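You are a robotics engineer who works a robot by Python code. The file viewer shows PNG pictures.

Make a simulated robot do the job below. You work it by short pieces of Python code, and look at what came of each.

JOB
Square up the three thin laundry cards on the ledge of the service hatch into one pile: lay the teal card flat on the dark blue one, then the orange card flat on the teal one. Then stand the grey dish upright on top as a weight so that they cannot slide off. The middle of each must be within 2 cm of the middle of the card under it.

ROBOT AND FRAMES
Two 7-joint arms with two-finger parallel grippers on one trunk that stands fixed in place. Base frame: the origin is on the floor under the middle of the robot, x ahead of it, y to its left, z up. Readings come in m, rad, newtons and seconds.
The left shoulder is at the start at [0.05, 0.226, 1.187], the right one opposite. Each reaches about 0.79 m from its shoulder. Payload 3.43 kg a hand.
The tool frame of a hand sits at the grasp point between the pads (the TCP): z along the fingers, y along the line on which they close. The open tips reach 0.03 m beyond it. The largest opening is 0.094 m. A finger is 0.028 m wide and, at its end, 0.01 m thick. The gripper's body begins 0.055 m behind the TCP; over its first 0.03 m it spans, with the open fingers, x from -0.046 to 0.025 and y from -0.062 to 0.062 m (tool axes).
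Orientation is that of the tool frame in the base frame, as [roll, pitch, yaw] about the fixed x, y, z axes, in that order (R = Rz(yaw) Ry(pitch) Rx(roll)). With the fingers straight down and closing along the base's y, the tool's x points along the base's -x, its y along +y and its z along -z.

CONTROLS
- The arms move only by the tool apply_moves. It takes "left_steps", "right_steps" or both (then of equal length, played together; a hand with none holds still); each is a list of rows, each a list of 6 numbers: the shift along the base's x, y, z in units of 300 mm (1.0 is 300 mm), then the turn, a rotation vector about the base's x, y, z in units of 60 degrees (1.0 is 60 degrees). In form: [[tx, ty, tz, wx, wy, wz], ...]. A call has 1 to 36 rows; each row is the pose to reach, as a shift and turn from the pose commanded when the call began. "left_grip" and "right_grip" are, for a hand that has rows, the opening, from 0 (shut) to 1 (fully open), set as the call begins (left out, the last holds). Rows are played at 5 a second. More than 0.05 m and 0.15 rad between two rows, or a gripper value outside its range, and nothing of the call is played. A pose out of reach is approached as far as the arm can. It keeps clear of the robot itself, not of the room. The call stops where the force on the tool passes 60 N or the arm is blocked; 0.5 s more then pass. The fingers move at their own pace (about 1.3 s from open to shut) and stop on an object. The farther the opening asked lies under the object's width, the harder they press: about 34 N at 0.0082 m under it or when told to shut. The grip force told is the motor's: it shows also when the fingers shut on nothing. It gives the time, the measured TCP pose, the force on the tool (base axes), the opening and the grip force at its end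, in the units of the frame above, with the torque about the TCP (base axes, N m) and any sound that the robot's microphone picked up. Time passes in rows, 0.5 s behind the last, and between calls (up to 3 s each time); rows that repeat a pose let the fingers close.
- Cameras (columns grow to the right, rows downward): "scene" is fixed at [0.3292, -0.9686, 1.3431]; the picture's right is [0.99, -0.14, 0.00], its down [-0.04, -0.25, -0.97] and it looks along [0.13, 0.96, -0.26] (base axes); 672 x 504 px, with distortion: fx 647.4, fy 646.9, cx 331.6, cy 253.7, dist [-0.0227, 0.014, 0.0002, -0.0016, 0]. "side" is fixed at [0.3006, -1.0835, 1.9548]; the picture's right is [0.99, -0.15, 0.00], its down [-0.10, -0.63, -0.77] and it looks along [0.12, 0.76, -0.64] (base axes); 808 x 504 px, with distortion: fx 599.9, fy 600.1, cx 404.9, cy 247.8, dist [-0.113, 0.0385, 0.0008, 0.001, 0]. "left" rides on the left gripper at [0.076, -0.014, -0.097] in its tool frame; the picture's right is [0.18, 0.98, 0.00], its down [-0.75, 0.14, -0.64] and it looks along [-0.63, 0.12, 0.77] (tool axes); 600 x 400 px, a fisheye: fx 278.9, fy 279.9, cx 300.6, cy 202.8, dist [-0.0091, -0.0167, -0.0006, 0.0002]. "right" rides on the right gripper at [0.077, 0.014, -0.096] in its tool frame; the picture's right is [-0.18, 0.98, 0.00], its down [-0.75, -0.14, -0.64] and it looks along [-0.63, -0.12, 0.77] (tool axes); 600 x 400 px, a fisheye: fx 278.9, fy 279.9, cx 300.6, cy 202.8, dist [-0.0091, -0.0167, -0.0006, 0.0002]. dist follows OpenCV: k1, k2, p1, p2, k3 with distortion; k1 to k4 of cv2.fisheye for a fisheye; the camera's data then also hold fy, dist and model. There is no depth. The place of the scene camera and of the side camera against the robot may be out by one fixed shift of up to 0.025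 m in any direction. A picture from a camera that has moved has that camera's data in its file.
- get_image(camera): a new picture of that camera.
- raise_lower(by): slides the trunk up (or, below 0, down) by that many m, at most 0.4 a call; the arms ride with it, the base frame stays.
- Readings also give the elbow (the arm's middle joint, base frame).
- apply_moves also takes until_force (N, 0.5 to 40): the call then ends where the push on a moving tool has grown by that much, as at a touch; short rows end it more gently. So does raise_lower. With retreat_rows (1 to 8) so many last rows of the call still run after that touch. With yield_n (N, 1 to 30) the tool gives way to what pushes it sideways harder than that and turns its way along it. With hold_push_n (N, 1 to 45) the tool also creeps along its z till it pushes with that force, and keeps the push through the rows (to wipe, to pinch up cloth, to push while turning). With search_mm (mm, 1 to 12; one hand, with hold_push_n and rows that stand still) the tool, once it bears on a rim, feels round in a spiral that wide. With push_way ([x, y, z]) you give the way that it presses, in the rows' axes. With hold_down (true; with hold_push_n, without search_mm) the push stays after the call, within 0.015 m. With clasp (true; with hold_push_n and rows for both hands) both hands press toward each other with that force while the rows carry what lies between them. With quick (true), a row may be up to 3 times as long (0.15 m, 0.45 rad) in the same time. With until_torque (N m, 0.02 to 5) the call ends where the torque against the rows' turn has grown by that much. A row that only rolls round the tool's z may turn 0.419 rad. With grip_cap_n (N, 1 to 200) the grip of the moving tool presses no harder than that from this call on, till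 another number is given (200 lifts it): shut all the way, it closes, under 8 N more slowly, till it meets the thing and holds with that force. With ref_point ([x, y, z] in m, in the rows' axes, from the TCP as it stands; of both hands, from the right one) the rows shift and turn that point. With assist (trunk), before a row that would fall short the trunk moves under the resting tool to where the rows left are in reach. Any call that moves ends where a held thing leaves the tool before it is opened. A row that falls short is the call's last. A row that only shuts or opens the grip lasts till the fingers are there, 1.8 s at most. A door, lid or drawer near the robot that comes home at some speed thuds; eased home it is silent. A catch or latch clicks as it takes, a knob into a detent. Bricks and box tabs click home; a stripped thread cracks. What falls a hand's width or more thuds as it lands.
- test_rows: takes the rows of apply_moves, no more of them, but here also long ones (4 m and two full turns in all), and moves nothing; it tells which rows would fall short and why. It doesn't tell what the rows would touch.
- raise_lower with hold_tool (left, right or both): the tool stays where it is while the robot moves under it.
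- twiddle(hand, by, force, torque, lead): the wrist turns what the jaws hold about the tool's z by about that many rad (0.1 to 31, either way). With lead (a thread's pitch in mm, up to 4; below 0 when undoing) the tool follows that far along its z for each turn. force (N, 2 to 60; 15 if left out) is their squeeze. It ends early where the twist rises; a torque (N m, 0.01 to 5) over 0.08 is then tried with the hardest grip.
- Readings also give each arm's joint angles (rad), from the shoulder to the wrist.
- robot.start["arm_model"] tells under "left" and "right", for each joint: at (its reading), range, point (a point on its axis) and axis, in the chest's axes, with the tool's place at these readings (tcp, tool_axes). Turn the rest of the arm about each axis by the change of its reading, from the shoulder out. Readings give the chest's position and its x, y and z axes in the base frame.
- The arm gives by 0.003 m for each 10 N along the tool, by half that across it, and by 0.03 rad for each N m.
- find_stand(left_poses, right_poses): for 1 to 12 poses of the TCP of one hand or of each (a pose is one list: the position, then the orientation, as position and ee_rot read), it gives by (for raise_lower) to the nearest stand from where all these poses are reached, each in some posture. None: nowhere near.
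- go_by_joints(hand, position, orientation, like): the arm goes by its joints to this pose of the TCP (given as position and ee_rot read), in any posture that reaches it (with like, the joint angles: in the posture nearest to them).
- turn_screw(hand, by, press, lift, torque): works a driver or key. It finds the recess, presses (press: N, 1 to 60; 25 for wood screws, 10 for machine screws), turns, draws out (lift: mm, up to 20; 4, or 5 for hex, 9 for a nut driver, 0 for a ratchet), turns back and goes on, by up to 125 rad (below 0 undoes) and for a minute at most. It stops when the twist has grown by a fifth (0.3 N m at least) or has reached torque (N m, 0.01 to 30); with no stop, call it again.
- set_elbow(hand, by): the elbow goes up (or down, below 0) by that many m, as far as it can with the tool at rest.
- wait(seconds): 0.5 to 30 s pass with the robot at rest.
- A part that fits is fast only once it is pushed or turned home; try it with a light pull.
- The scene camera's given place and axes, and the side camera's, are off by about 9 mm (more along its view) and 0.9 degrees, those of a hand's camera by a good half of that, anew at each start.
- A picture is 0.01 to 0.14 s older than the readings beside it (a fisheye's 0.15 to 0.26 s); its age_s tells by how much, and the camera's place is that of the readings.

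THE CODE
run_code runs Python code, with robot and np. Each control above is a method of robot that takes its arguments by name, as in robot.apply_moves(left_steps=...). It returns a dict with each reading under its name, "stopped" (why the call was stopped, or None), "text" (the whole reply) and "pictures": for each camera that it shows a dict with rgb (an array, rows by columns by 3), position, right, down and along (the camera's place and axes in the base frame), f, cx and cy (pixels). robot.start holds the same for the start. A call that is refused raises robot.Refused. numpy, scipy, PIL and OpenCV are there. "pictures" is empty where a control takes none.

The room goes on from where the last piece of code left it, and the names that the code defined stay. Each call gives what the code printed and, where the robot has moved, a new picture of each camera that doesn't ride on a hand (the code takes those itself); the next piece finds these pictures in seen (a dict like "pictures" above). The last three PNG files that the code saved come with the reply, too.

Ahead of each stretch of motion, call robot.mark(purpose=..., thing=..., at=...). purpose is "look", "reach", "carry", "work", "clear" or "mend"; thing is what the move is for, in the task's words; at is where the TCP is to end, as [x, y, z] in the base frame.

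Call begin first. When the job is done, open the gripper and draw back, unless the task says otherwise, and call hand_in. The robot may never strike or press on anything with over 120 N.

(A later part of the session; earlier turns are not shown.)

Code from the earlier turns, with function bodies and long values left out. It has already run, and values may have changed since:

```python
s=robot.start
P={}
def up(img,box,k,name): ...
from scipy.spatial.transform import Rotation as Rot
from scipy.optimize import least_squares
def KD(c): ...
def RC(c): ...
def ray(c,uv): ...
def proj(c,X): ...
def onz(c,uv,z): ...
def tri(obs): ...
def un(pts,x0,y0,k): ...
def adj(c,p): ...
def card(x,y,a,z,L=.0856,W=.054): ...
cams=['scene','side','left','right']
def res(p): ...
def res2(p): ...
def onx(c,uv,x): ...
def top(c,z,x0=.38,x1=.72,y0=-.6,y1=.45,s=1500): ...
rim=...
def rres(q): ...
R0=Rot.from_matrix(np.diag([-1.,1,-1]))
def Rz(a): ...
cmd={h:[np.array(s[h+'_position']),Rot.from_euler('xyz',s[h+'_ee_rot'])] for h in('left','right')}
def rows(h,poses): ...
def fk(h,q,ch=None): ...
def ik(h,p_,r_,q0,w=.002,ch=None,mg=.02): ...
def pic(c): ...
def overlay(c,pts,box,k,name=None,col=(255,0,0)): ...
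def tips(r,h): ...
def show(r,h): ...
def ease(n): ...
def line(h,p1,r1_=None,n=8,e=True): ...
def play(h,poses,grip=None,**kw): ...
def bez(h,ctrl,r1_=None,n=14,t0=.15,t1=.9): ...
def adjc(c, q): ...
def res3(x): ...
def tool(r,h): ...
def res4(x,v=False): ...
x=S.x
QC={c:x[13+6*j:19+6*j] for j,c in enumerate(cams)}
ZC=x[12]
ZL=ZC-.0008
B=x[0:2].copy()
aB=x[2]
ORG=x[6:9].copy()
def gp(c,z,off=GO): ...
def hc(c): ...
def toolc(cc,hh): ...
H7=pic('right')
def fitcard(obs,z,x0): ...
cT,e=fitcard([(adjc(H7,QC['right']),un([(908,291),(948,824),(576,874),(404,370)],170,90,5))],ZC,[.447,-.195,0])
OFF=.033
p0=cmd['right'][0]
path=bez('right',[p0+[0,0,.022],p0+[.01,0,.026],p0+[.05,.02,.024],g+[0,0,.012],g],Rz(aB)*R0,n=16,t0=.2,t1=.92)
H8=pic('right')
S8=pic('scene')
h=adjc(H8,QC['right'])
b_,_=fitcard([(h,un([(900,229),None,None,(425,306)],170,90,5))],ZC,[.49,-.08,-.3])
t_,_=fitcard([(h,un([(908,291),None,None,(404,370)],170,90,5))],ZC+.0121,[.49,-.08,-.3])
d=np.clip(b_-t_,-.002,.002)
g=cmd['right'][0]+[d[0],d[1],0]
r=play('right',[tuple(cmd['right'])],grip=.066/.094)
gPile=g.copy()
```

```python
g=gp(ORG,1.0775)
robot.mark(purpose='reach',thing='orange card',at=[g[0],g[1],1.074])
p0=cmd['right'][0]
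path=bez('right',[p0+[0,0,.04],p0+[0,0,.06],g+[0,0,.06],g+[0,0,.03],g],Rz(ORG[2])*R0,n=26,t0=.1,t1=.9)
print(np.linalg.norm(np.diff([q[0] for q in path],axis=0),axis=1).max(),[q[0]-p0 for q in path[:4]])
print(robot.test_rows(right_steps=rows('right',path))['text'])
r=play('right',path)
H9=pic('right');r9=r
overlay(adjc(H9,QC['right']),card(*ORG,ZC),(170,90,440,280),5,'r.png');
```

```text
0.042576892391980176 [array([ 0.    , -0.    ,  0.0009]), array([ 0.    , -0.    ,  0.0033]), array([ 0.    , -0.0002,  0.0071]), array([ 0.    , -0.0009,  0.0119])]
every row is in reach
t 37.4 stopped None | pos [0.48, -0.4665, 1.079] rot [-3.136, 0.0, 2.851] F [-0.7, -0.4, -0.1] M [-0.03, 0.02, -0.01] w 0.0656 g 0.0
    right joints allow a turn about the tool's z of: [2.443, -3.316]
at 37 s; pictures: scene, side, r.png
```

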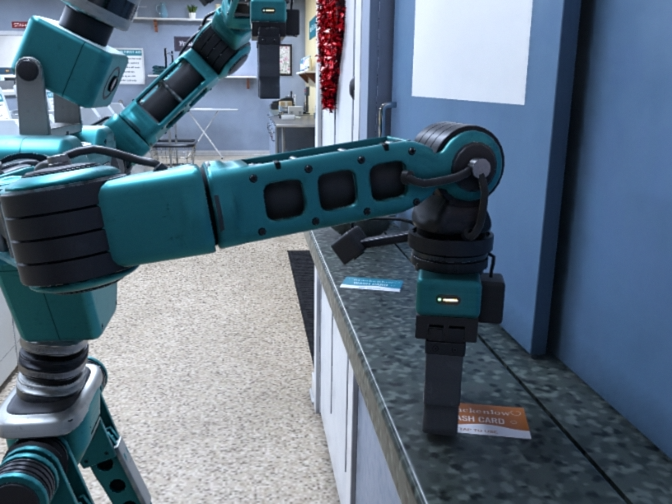

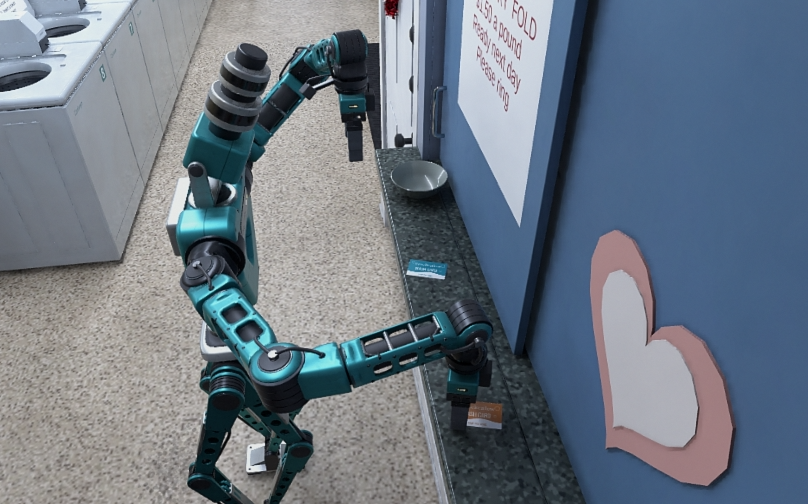

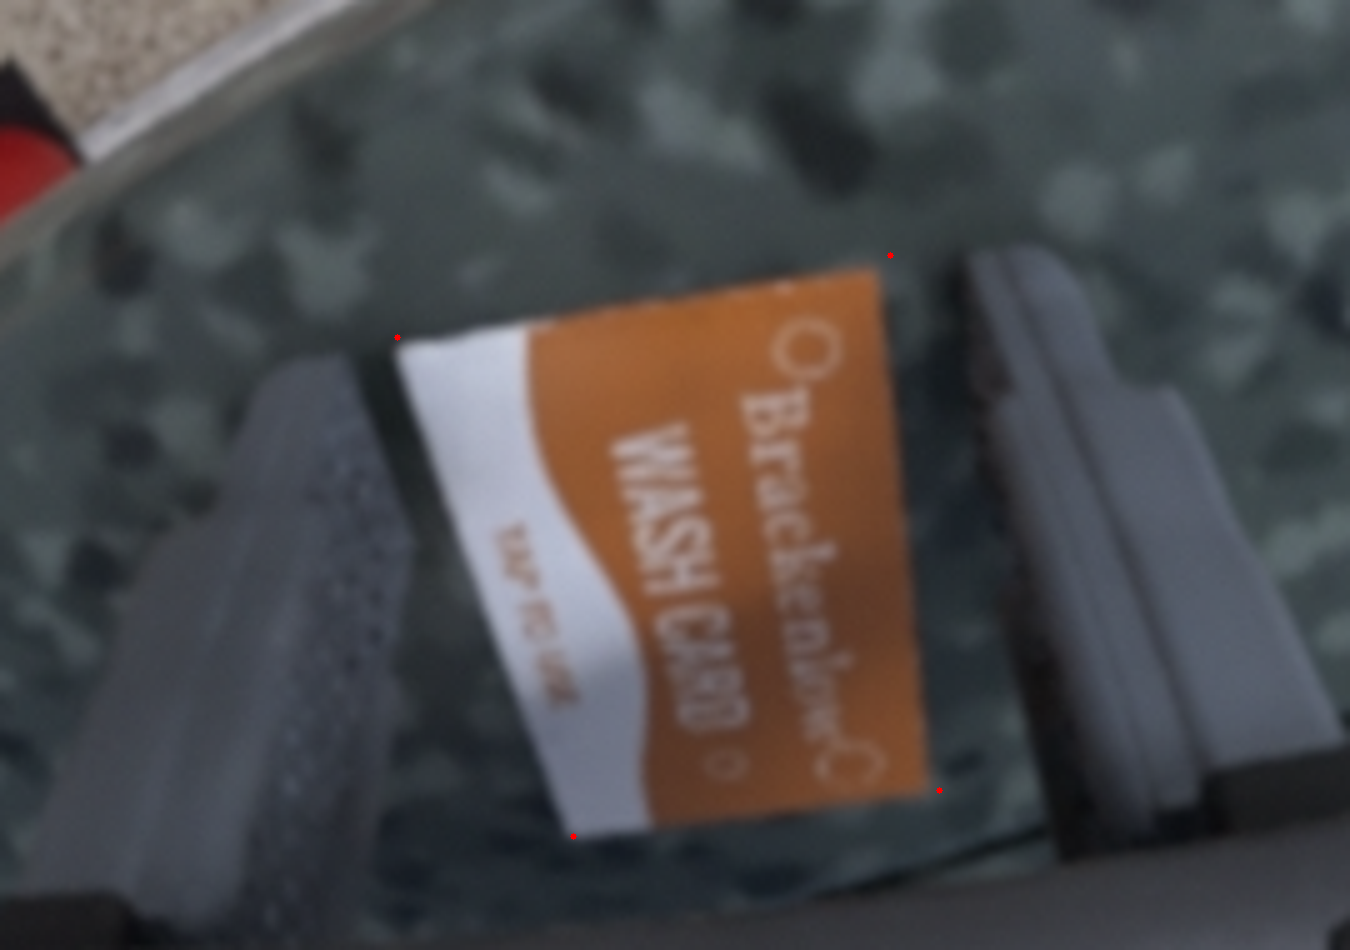

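```python
g=cmd['right'][0]+[0,-.0016,0];g[2]=1.0733
r=play('right',line('right',g,n=3))
for i in range(2):
    if r['right_contact_force'][2]<1.8:
        r=play('right',line('right',cmd['right'][0]+[0,0,-.0007],n=1,e=False))
r=play('right',[tuple(cmd['right'])],grip=.047/.094,grip_cap_n=6)
if .0525<r['right_gripper_width']<.0545:
    g=np.array([.4145,-.45,cmd['right'][0][2]+.0008])
    robot.mark(purpose='work',thing='orange card',at=list(g))
    r=play('right',bez('right',[g],R0,n=12,t0=0,t1=.85))
H10=pic('right');r10=r
overlay(adjc(H10,QC['right']),[[.4315,y_,ZL-.002] for y_ in np.arange(-.52,-.37,.01)],(170,90,440,280),5,'r.png')
up(pic('scene')['rgb'],(330,350,520,460),7,'s.png')
```

```text
t 38.3 stopped None | pos [0.4785, -0.4689, 1.0752] rot [-3.138, 0.0, 2.851] F [0.0, 0.2, 2.0] M [0.09, -0.03, 0.02] w 0.0656 g 0.0
    right joints allow a turn about the tool's z of: [2.443, -3.316]
t 40.2 stopped None | pos [0.4788, -0.4691, 1.0751] rot [-3.142, 0.001, 2.853] F [0.2, -0.5, 3.2] M [-0.05, 0.06, 0.02] w 0.0535 g 6.8
    right joints allow a turn about the tool's z of: [2.443, -3.316]
t 43.0 stopped None | pos [0.4145, -0.4486, 1.0752] rot [-3.14, 0.002, -3.141] F [0.0, -0.4, 0.0] M [0.0, -0.01, 0.03] w 0.0535 g 7.7
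    right joints allow a turn about the tool's z of: [2.618, -3.316]
at 43 s; pictures: scene, side, r.png, s.png
```

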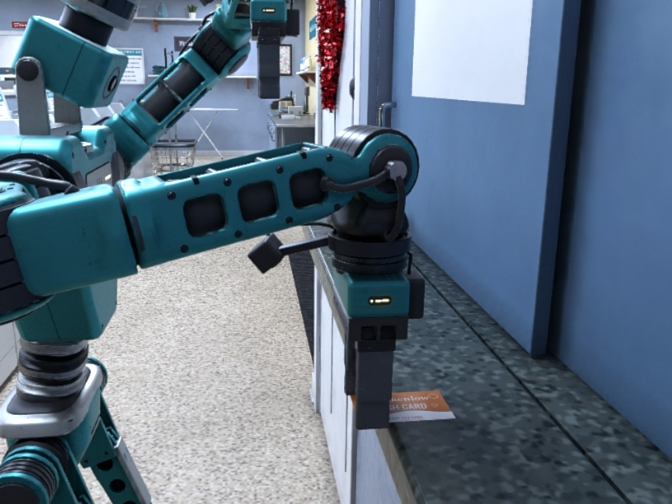

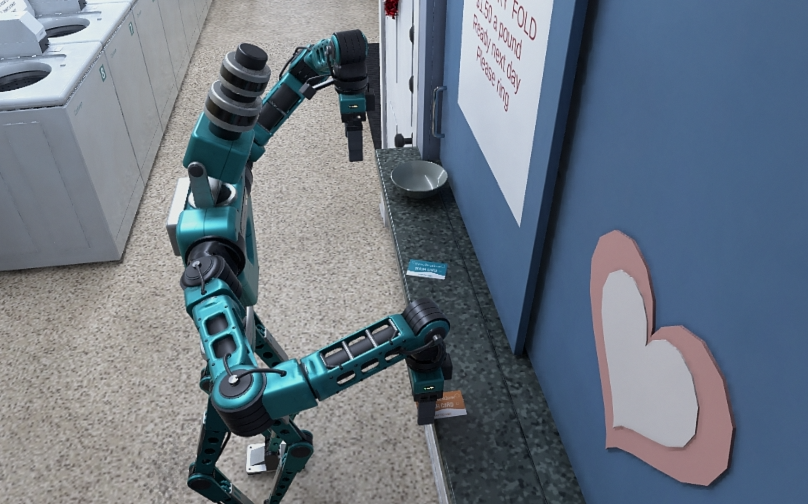

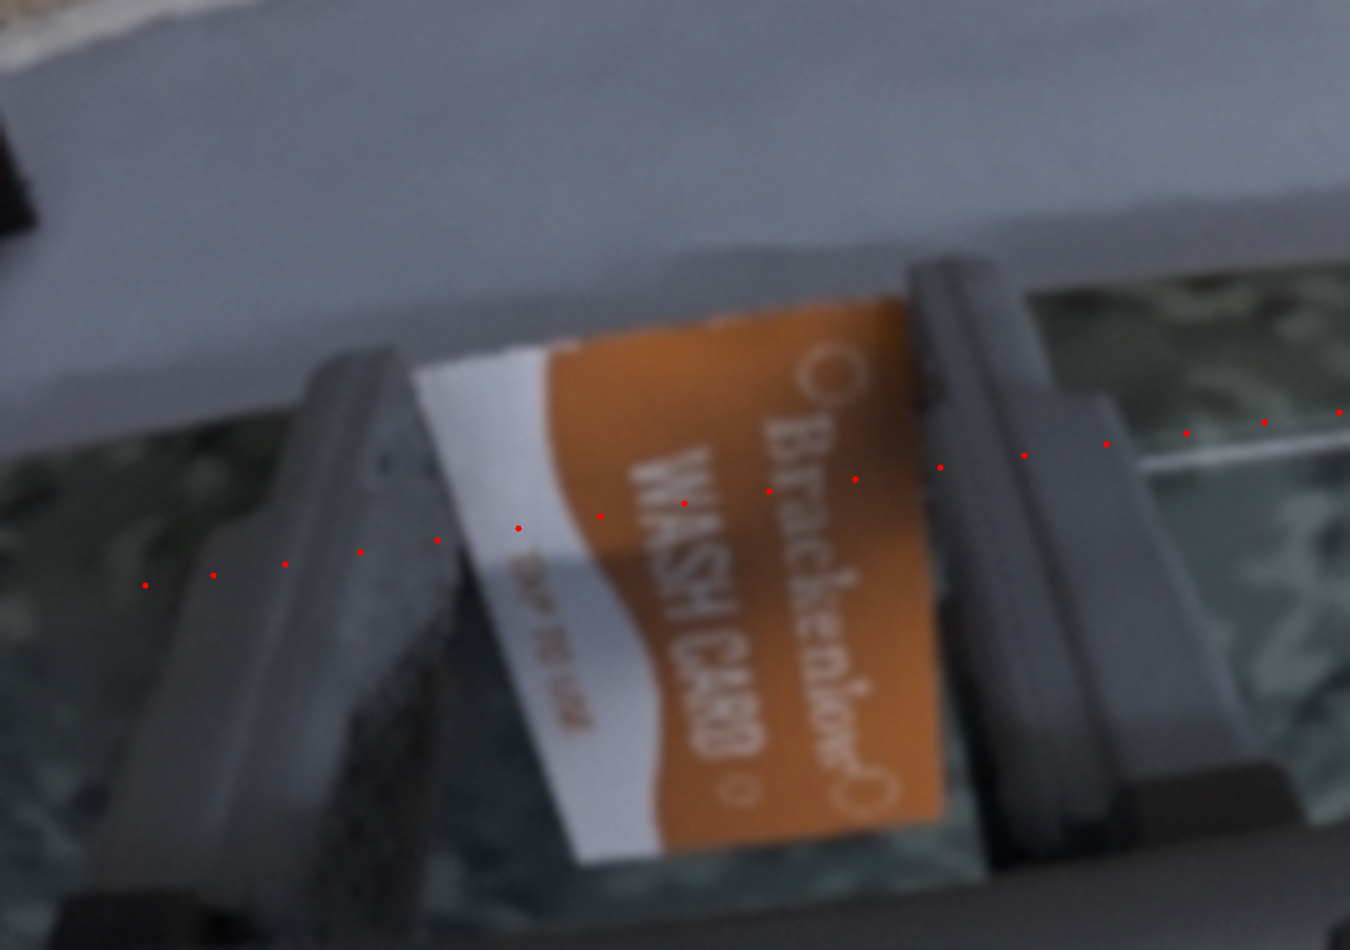

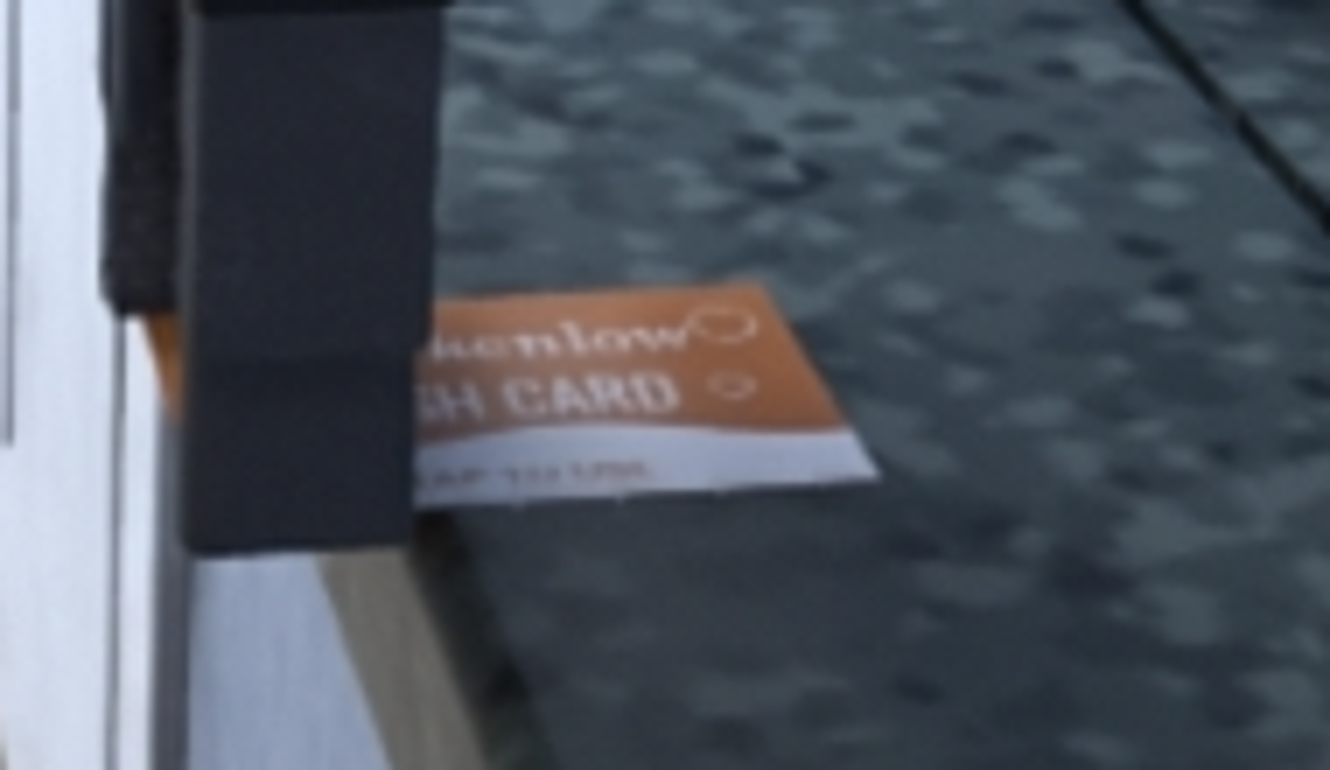

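```python
g=cmd['right'][0]+[0,0,-.003]
robot.mark(purpose='reach',thing='orange card',at=list(g))
r=play('right',[tuple(cmd['right'])],grip=.059/.094)
r=play('right',line('right',g,n=2))
r=play('right',[tuple(cmd['right'])],grip=.047/.094,grip_cap_n=6)
zg=g[2];H11=pic('right')
if .0525<r['right_gripper_width']<.0545 and r['right_grip_force']>2:
    g=gPile+np.array([-.002*np.cos(aB),-.002*np.sin(aB)+.0004,0]);g[2]=1.084
    robot.mark(purpose='carry',thing='orange card',at=[g[0],g[1],1.0765])
    p0=cmd['right'][0]
    path=bez('right',[p0+[0,0,.025],p0+[.01,0,.03],p0+[.08,.03,.028],g+[.01,-.03,.016],g+[0,0,.012],g],Rz(aB)*R0,n=30,t0=.25,t1=.9)
    print(np.linalg.norm(np.diff([q[0] for q in path],axis=0),axis=1).max())
    r=play('right',path)
H12=pic('right')
up(H12['rgb'],(170,90,440,280),5,'r.png')
up(pic('scene')['rgb'],(320,250,430,315),11,'s.png')
```

```text
t 43.5 stopped None | pos [0.4145, -0.4484, 1.0753] rot [-3.14, 0.002, -3.141] F [-0.1, 0.6, 0.3] M [-0.01, 0.01, 0.0] w 0.0595 g 0.0
    right joints allow a turn about the tool's z of: [2.618, -3.316]
t 44.3 stopped None | pos [0.4138, -0.4493, 1.0719] rot [-3.138, 0.002, -3.141] F [0.0, -0.6, -0.4] M [-0.01, -0.04, 0.01] w 0.0595 g 0.0
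    right joints allow a turn about the tool's z of: [2.618, -3.316]
t 45.6 stopped None | pos [0.4137, -0.4493, 1.0718] rot [-3.14, 0.002, -3.141] F [0.2, -0.3, 0.1] M [0.04, -0.01, 0.05] w 0.0534 g 6.7
    right joints allow a turn about the tool's z of: [2.618, -3.316]
0.03700360586706521
t 51.7 stopped None | pos [0.4587, -0.0683, 1.0858] rot [-3.139, 0.002, 2.803] F [-0.6, 0.0, 0.0] M [-0.02, 0.03, 0.04] w 0.0534 g 7.2
    right joints allow a turn about the tool's z of: [1.571, -4.538]
at 52 s; pictures: scene, side, r.png, s.png
```

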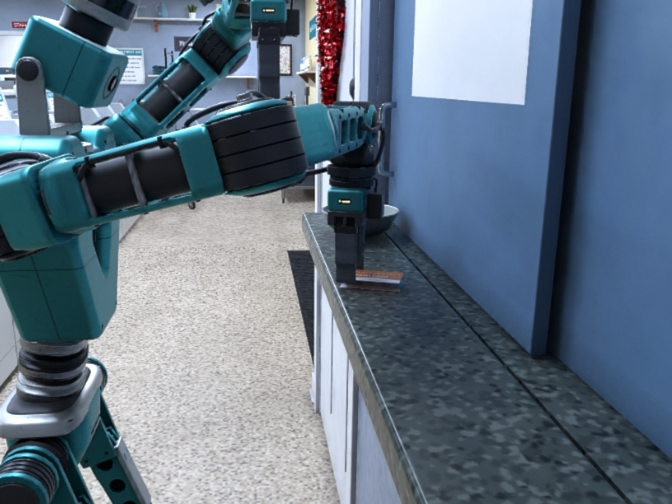

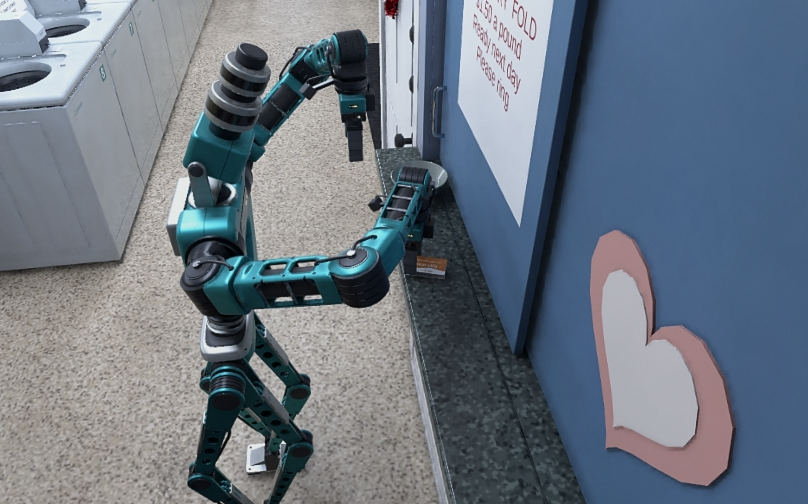

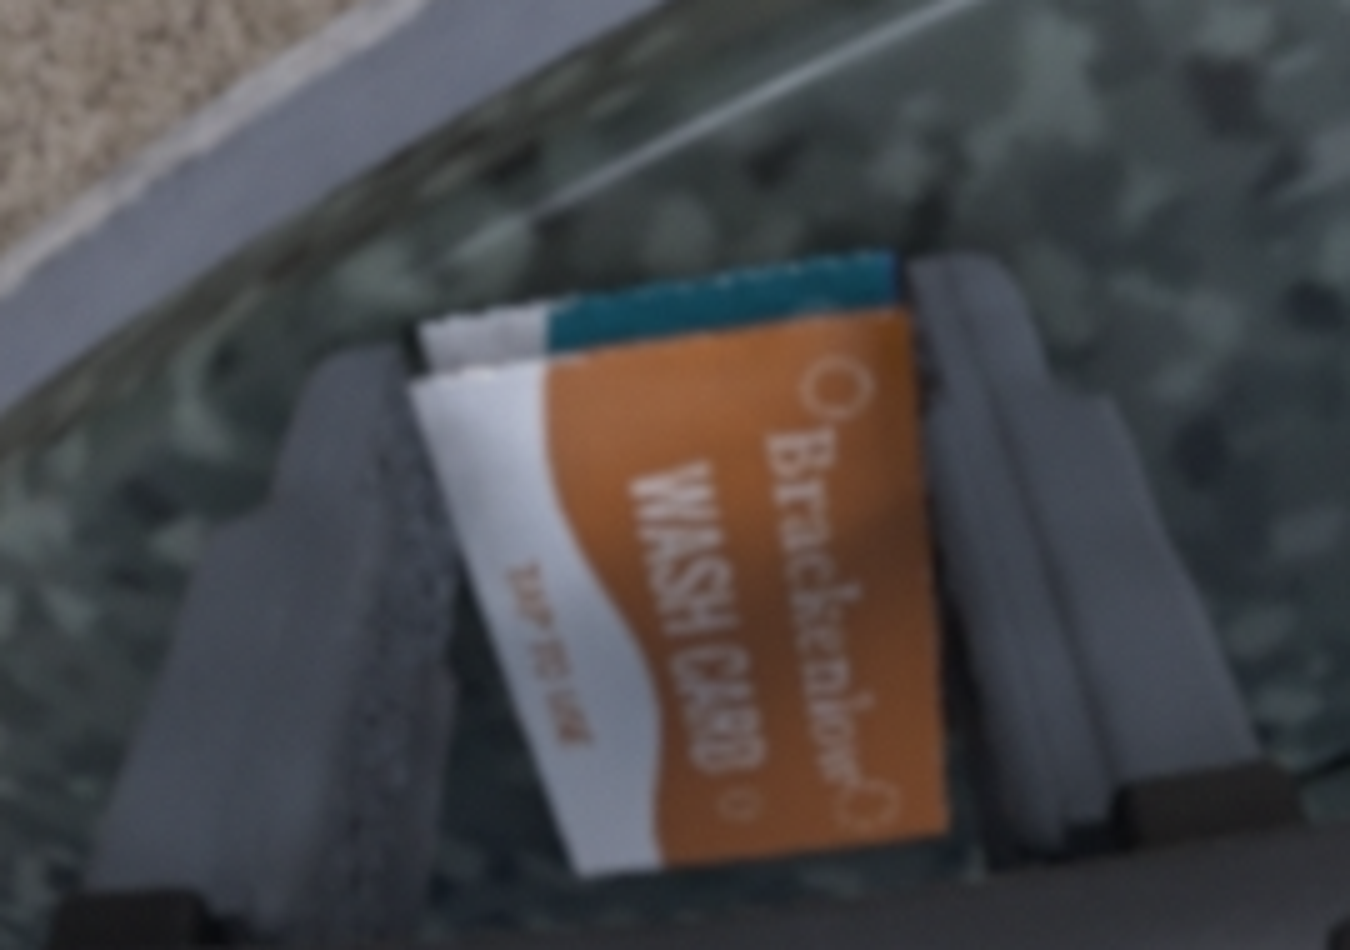

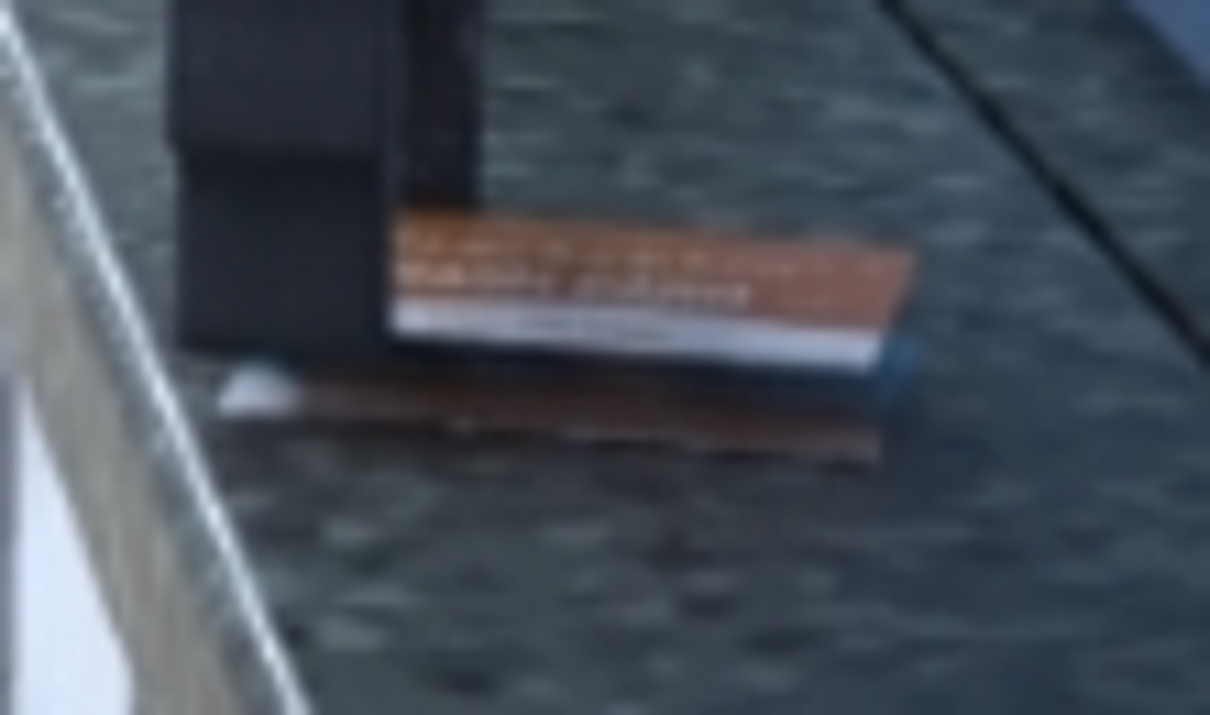

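```python
g=cmd['right'][0]+[.0006,-.0004,0];g[2]=1.0767
r=play('right',line('right',g,n=4))
robot.mark(purpose='clear',thing='orange card',at=[.36,-.34,1.17])
r=play('right',[tuple(cmd['right'])],grip=.068/.094)
H13=pic('right');up(H13['rgb'],(170,90,440,280),5,'r.png')
C={c:adjc(P[c],QC[c]) for c in cams}
Sd=least_squares(rres,[.52,.23,1.09,.073],diff_step=1e-4);DS=Sd.x;print(DS,np.abs(Sd.fun).max())
t=np.linspace(0,2*np.pi,60)
def circ(cx,cy,z,R): return np.c_[cx+R*np.cos(t),cy+R*np.sin(t),np.full(len(t),z)]
overlay(C['scene'],np.r_[circ(*DS),circ(DS[0],DS[1],DS[2]-.026,.059),circ(DS[0],DS[1],ZL,.03)],(305,190,415,250),12,'s.png')
def Rgrip(az,tilt,sgn):
    o=np.array([np.cos(az),np.sin(az),0]);z=-o*np.sin(tilt)+np.array([0,0,-np.cos(tilt)])
    xx=sgn*np.cross([0,0,1],o);return Rot.from_matrix(np.c_[xx,np.cross(z,xx),z]),o,z
ql=np.array(r['left_joint angles'])
for az in (180,150,120):
  for sgn in (1,-1):
    Rg,o,z=Rgrip(np.radians(az),np.radians(30),sgn)
    q=ql.copy();print(az,sgn,np.degrees((Rg*R0.inv()).magnitude()))
    for c in (DS[:2],B):
        pg=np.r_[c,DS[2]]+o*.072-z*.01
        q,e=ik('left',pg,Rg,q);print('   ',np.round(q,2),round(e,4),fk('left',q)[2][[3,5]].ravel())
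```

```text
t 52.7 stopped None | pos [0.4576, -0.0693, 1.0785] rot [-3.139, 0.002, 2.803] F [-0.2, 1.1, -0.7] M [0.0, 0.0, -0.03] w 0.0534 g 7.3
    right joints allow a turn about the tool's z of: [1.571, -4.538]
t 53.3 stopped None | pos [0.4577, -0.0694, 1.0783] rot [-3.139, 0.002, 2.803] F [-0.2, -0.1, -0.7] M [0.01, 0.03, -0.02] w 0.0675 g 0.0
    right joints allow a turn about the tool's z of: [1.571, -4.538]
[0.525  0.2274 1.0961 0.0743] 1.8593426242702784
180 1 93.84096571625813
    [ 1.87  1.06 -1.6   2.17 -1.79  1.44 -0.45] 0.0001 [0.2081 0.4814 1.234  0.3531 0.2273 1.2693]
    [ 1.88  0.02 -1.58  1.74 -1.78  1.59  0.15] 0.0 [ 0.3398  0.2111  1.2797  0.3188 -0.0827  1.2693]
180 -1 93.84096571625814
    [ 2.59  0.65 -2.55  2.33 -1.89  0.89 -2.98] 0.0652 [0.1951 0.4001 1.3896 0.3179 0.1853 1.2296]
    [ 2.3  -0.06 -1.95  1.74 -1.42  1.16 -2.98] 0.0001 [ 0.2811  0.1872  1.3814  0.3189 -0.0826  1.2693]
150 1 66.45188440657516
    [ 1.9   1.25 -1.67  2.04 -1.52  1.22 -1.28] 0.0 [0.1594 0.5074 1.2221 0.3761 0.3134 1.2693]
    [ 1.91  0.3  -1.63  1.92 -1.73  1.27 -0.41] 0.0 [0.3296 0.2974 1.2839 0.3419 0.0033 1.2693]
150 -1 122.2418119651448
    [ 2.47  0.68 -2.55  2.41 -2.31  0.81 -2.98] 0.1631 [0.2151 0.4073 1.3667 0.2984 0.1861 1.1908]
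    [ 2.82 -0.27 -2.55  2.08 -1.61  0.03 -2.98] 0.046 [0.1576 0.1333 1.4562 0.316  0.0228 1.2336]
120 1 42.18116235799821
    [ 1.83  1.19 -1.64  1.7  -1.18  1.28 -2.13] 0.0 [0.1766 0.5005 1.2191 0.4391 0.3764 1.2693]
    [ 1.87  0.48 -1.65  1.83 -1.46  1.06 -1.24] 0.0 [0.3173 0.3477 1.2669 0.4049 0.0663 1.2693]
120 -1 151.04497562814018
    [ 1.64  0.47 -2.55  0.05 -2.84 -1.83 -2.98] 0.1955 [0.3267 0.3529 1.1887 0.5876 0.4883 1.2096]
    [ 2.64 -0.01 -2.55  1.92 -2.84 -0.28 -2.42] 0.0492 [0.2108 0.2102 1.4448 0.3752 0.0526 1.2578]
at 53 s; pictures: scene, side, r.png, s.png
```

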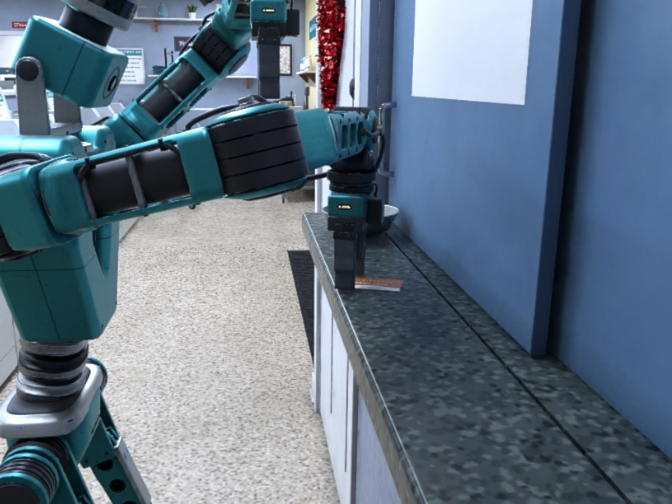

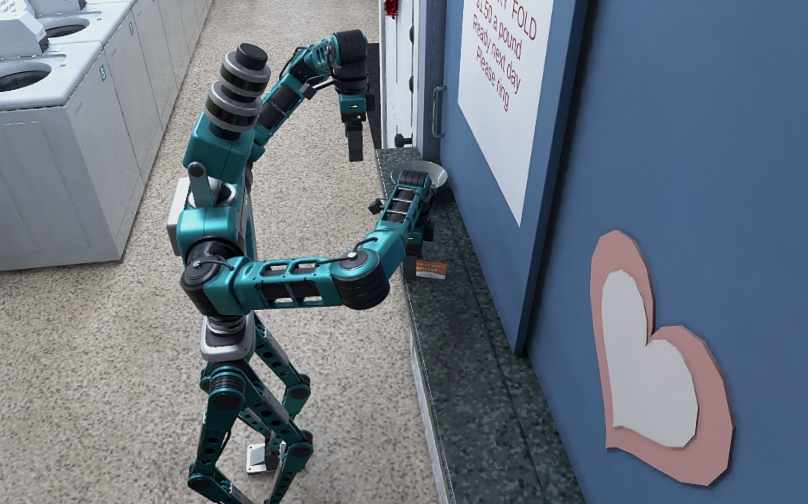

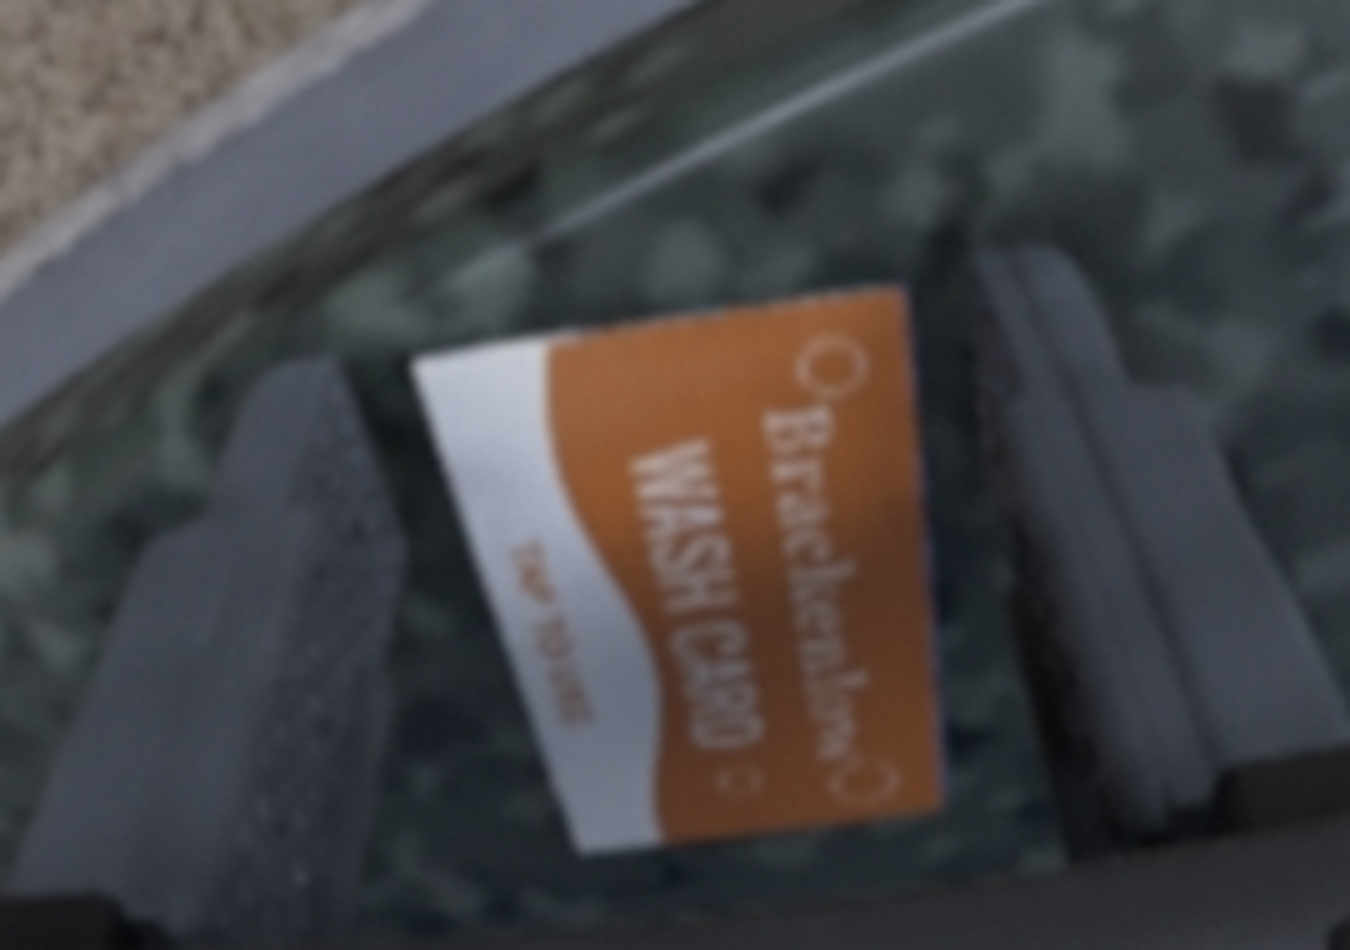

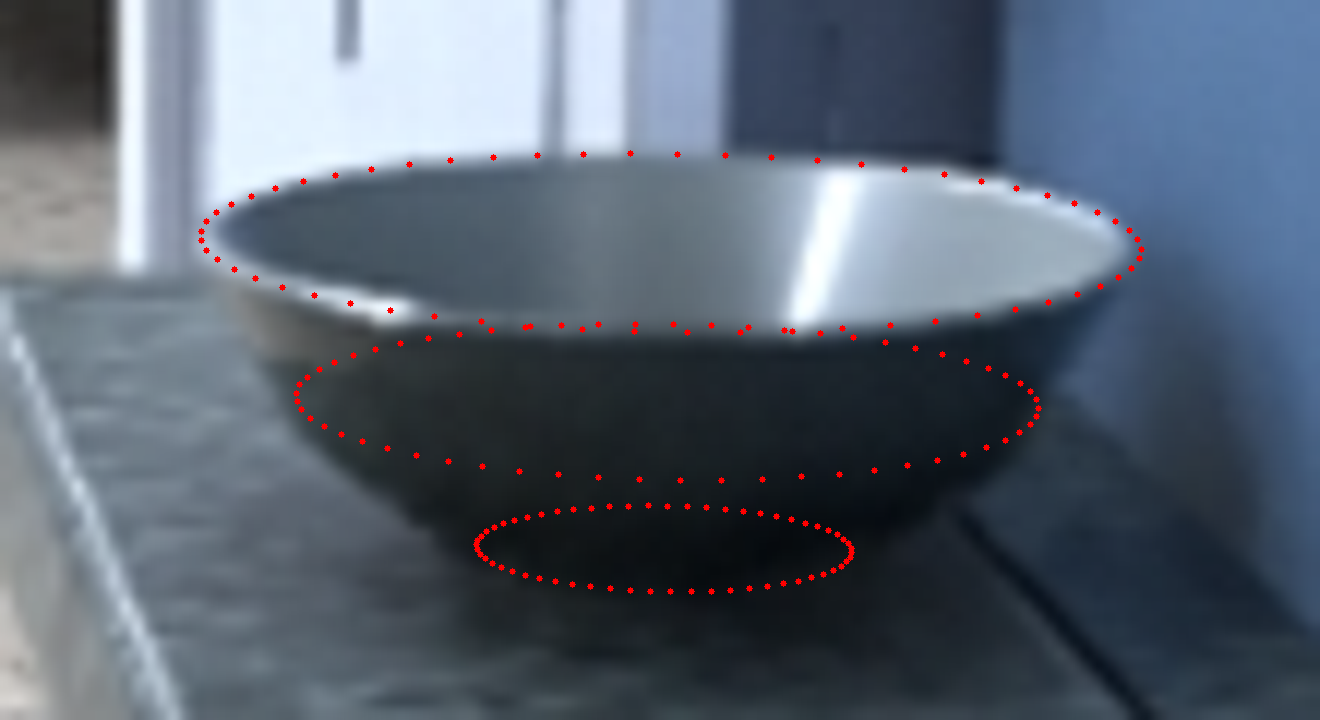

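```python
Rg,o,zt=Rgrip(np.radians(150),np.radians(28),1)
pg=np.r_[DS[:2],1.095]+o*.072-zt*.009
pre=pg-zt*.045
pr=cmd['right'][0];n=20
pathR=bez('right',[pr+[0,0,.04],pr+[0,0,.08],[.38,-.28,1.17],[.36,-.34,1.17]],R0,n=n,t0=.25,t1=1)
pl=cmd['left'][0]
pathL=bez('left',[pl+[.02,.1,-.04],pre-zt*.08,pre],Rg,n=n,t0=0,t1=.9)
for pa in(pathR,pathL):print(np.linalg.norm(np.diff([q[0] for q in pa],axis=0),axis=1).max())
tr=robot.test_rows(left_steps=rows('left',pathL),right_steps=rows('right',pathR))['text'];print(tr)
if 'every row' in tr:
    robot.mark(purpose='reach',thing='grey dish',at=list(pg))
    r=robot.apply_moves(left_steps=rows('left',pathL),right_steps=rows('right',pathR),left_grip=.036/.094)
    show(r,'left');show(r,'right')
    cmd['left']=list(pathL[-1]);cmd['right']=list(pathR[-1]);r14=r
    L14=pic('left')
    overlay(adjc(L14,QC['left']),np.r_[circ(*DS),tips(r,'left')],(60,30,460,300),4,'l.png')
    overlay(hc('scene'),np.r_[tips(r,'left')],(280,140,430,300),7,'s.png')
```

```text
0.03382487791582798
0.029413882716414177
every row is in reach
t 57.7 stopped None | pos [0.4421, 0.2765, 1.1424] rot [-2.652, 0.0, -2.094] F [-0.4, 0.1, 0.1] M [-0.01, 0.02, 0.02] w 0.0358 g 0.1
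    left joints allow a turn about the tool's z of: [1.571, -4.189]
    right joints allow a turn about the tool's z of: [2.269, -3.665]
t 57.7 stopped None | pos [0.3598, -0.34, 1.1709] rot [-3.141, 0.001, 3.136] F [-0.1, 0.0, -1.1] M [0.02, 0.0, 0.0] w 0.0675 g 0.0
    left joints allow a turn about the tool's z of: [1.571, -4.189]
    right joints allow a turn about the tool's z of: [2.269, -3.665]
at 58 s; pictures: scene, side, l.png, s.png
```

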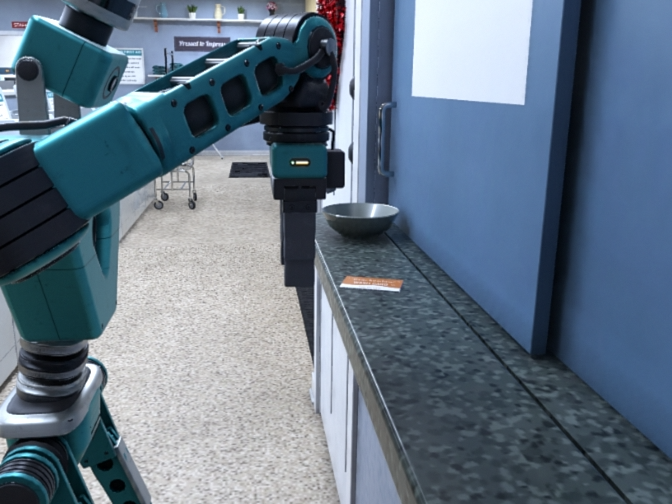

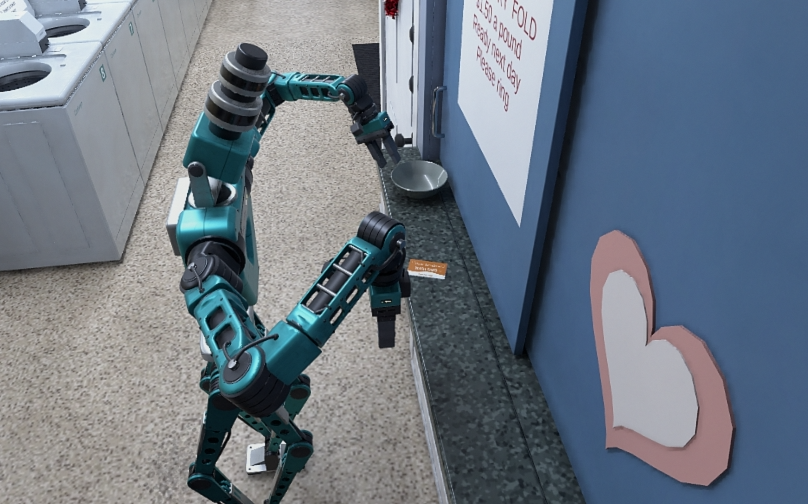

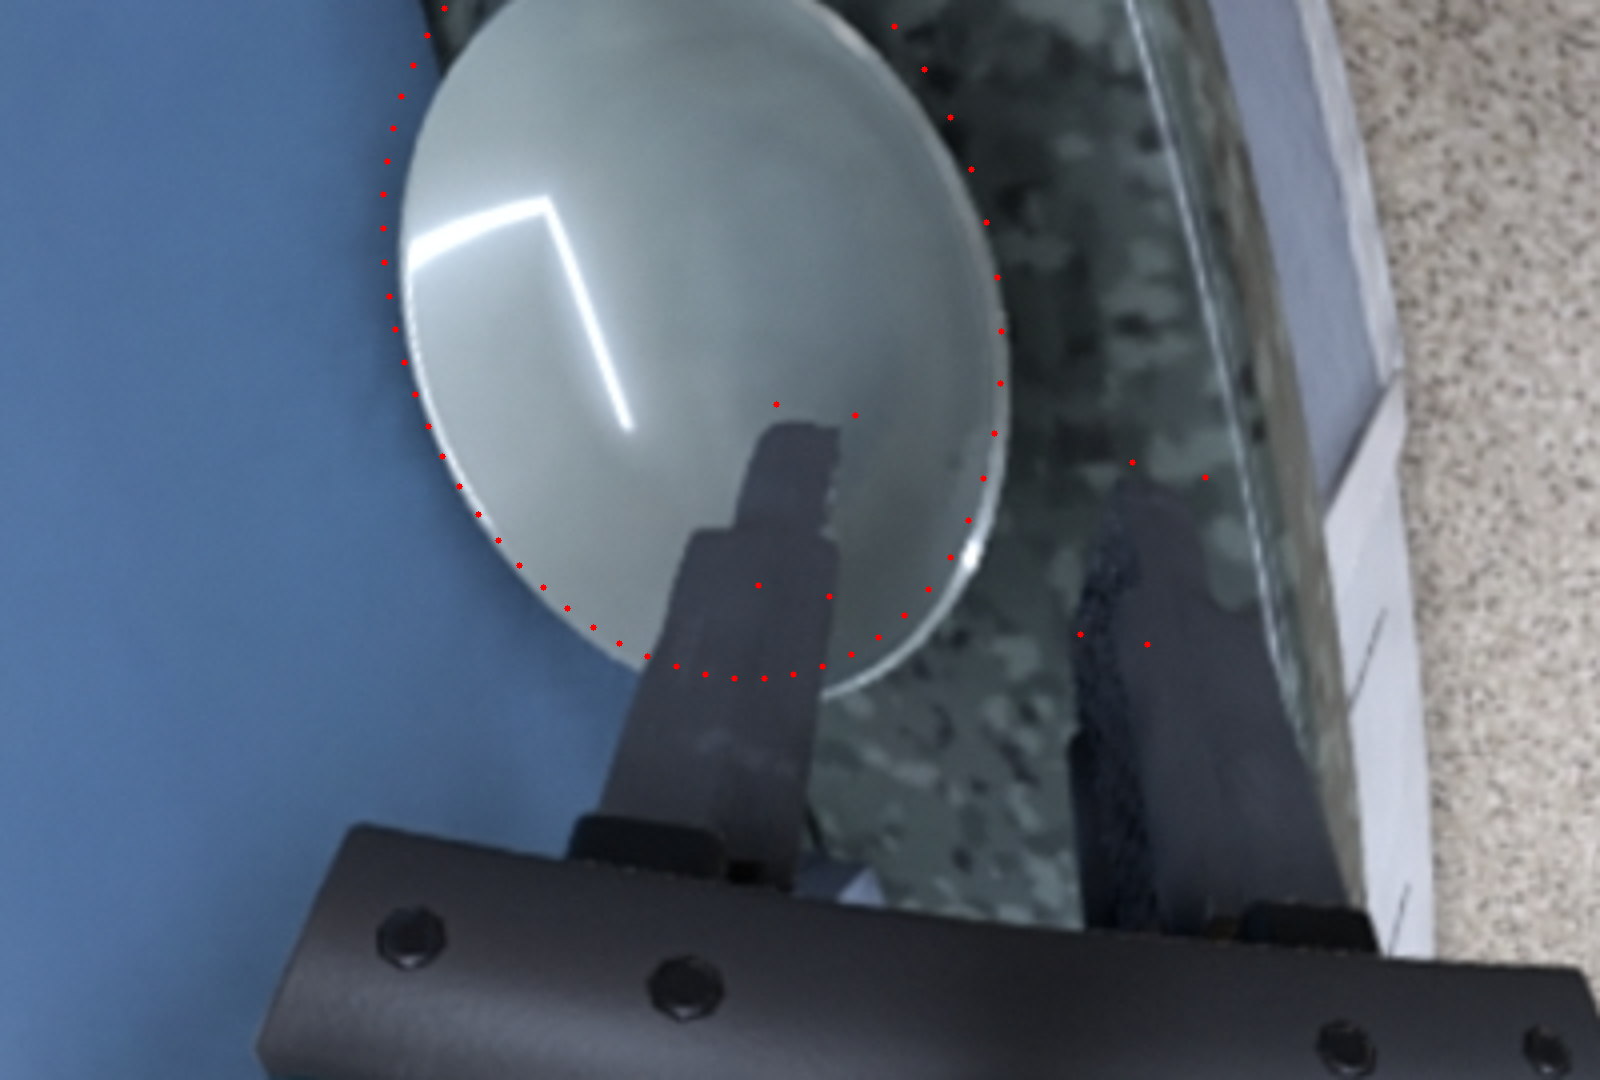

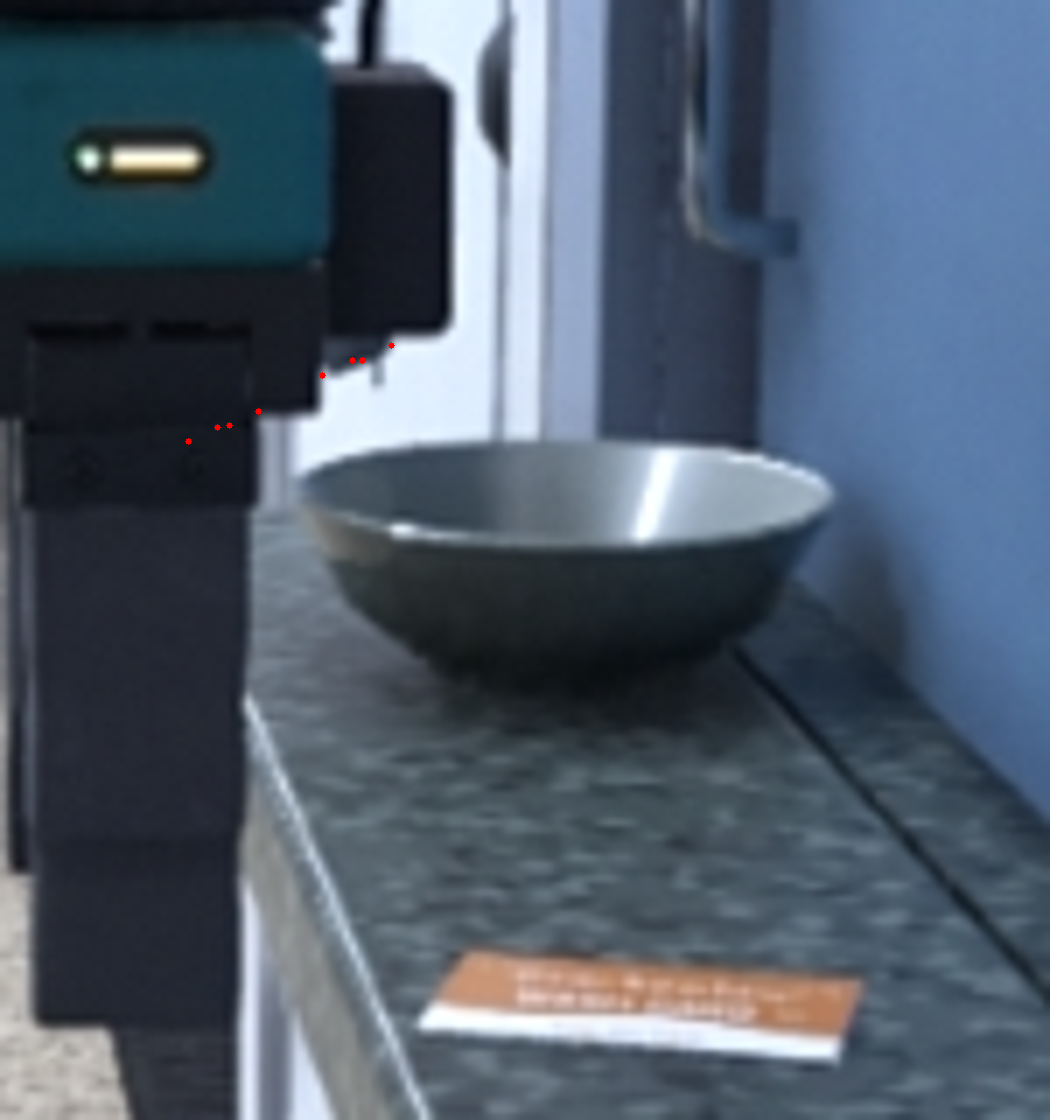

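```python
rimL=un([(503,0),(440,78),(402,230),(410,370),(470,520),(570,625),(640,668),(840,696),(935,628),(995,505),(1010,380),(985,230),(925,110),(815,0)],60,30,4)
tpL=tips(r14,'left');tpL0=tips(s,'left');tt=np.linspace(0,2*np.pi,721)
def rimd(c,q,v):
    u=proj(c,np.c_[q[0]+q[3]*np.cos(tt),q[1]+q[3]*np.sin(tt),np.full(len(tt),q[2])]);v=np.array(v)
    i=np.linalg.norm(u[None,:-1]-v[:,None],axis=2).argmin(1);tg=u[i+1]-u[i];tg/=np.linalg.norm(tg,axis=1)[:,None]
    d=v-u[i];return tg[:,0]*d[:,1]-tg[:,1]*d[:,0]
def res5(y,v=False):
    r=list(res4(y[:62]));q={c:y[13+6*j:19+6*j] for j,c in enumerate(cams)};D=y[62:66];e=y[66:72];e0=y[72:78]
    out=[]
    for c in cams: out.append(rimd(adjc(P[c],q[c]),D,rim[c])/.7)
    out.append(rimd(adj(adjc(L14,q['left']),e),D,rimL)/1.)
    out.append((proj(adjc(L14,q['left']),tpL[[0,2]])-np.array(un([(1122,470),(843,424)],60,30,4))).ravel()/1.5)
    out.append((proj(adjc(P['left'],q['left']),tpL0[[0,2]])-np.array(un([(1115,194),(428,76)],110,110,4))).ravel()/1.5)
    out.append(np.r_[e[:3]/.0012,e[3:]/.003])
    if v:
        for o_ in out:print(np.round(o_,1))
    return np.r_[r,np.concatenate(out)]
S=least_squares(res5,np.r_[x,DS,np.zeros(6)]);y=S.x;res5(y,True)
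print(S.cost,y[:13],y[13:37].reshape(4,6),y[62:],sep='\n')
QC2={c:y[13+6*j:19+6*j] for j,c in enumerate(cams)}
overlay(adj(adjc(L14,QC2['left']),y[66:72]),np.r_[circ(*y[62:66]),[[.436,y_,ZL] for y_ in np.arange(0,.45,.02)],[[.613,y_,ZL] for y_ in np.arange(0,.45,.02)]],(60,0,460,270),4,'l.png');
```

```text
[-0.1 -1.   0.3  0.2 -0.2  0.6  0.4 -0.9]
[-0.2 -0.3  0.1 -0.2  0.3 -0.1 -0.4  0.1]
[ 0.2  0.5 -0.   0.5 -0.4 -0.5 -0.3  1.1]
[0.4 1.  0.9 0.1 1.  0.7]
[-0.4 -0.3 -1.   0.6  1.7 -0.2 -1.2  0.2 -0.2 -0.4  0.2  0.7  0.2 -0.8]
[-1.3  0.9  0.4  1. ]
[ 0.8 -1.1  1.  -1.2]
[-0.2 -0.9  0.5 -0.4  0.1 -0.3]
46.44979594387954
[ 0.4903 -0.0812 -0.3365  0.5256 -0.2765 -1.4274  0.5094 -0.4762 -0.2864  0.5148 -0.2193 -0.9199  1.0461]
[[-0.0112  0.0128  0.0048 -0.0012 -0.0132 -0.0097]
 [-0.0109  0.0013  0.0087  0.0048 -0.0034  0.0021]
 [ 0.0001 -0.0007 -0.0047 -0.0014  0.0041 -0.0009]
 [ 0.0002 -0.0015 -0.0041  0.0055 -0.0046 -0.0039]]
[ 0.5251  0.2326  1.0942  0.0749 -0.0002 -0.0011  0.0006 -0.0011  0.0002 -0.001 ]
at 58 s; pictures: l.png
```

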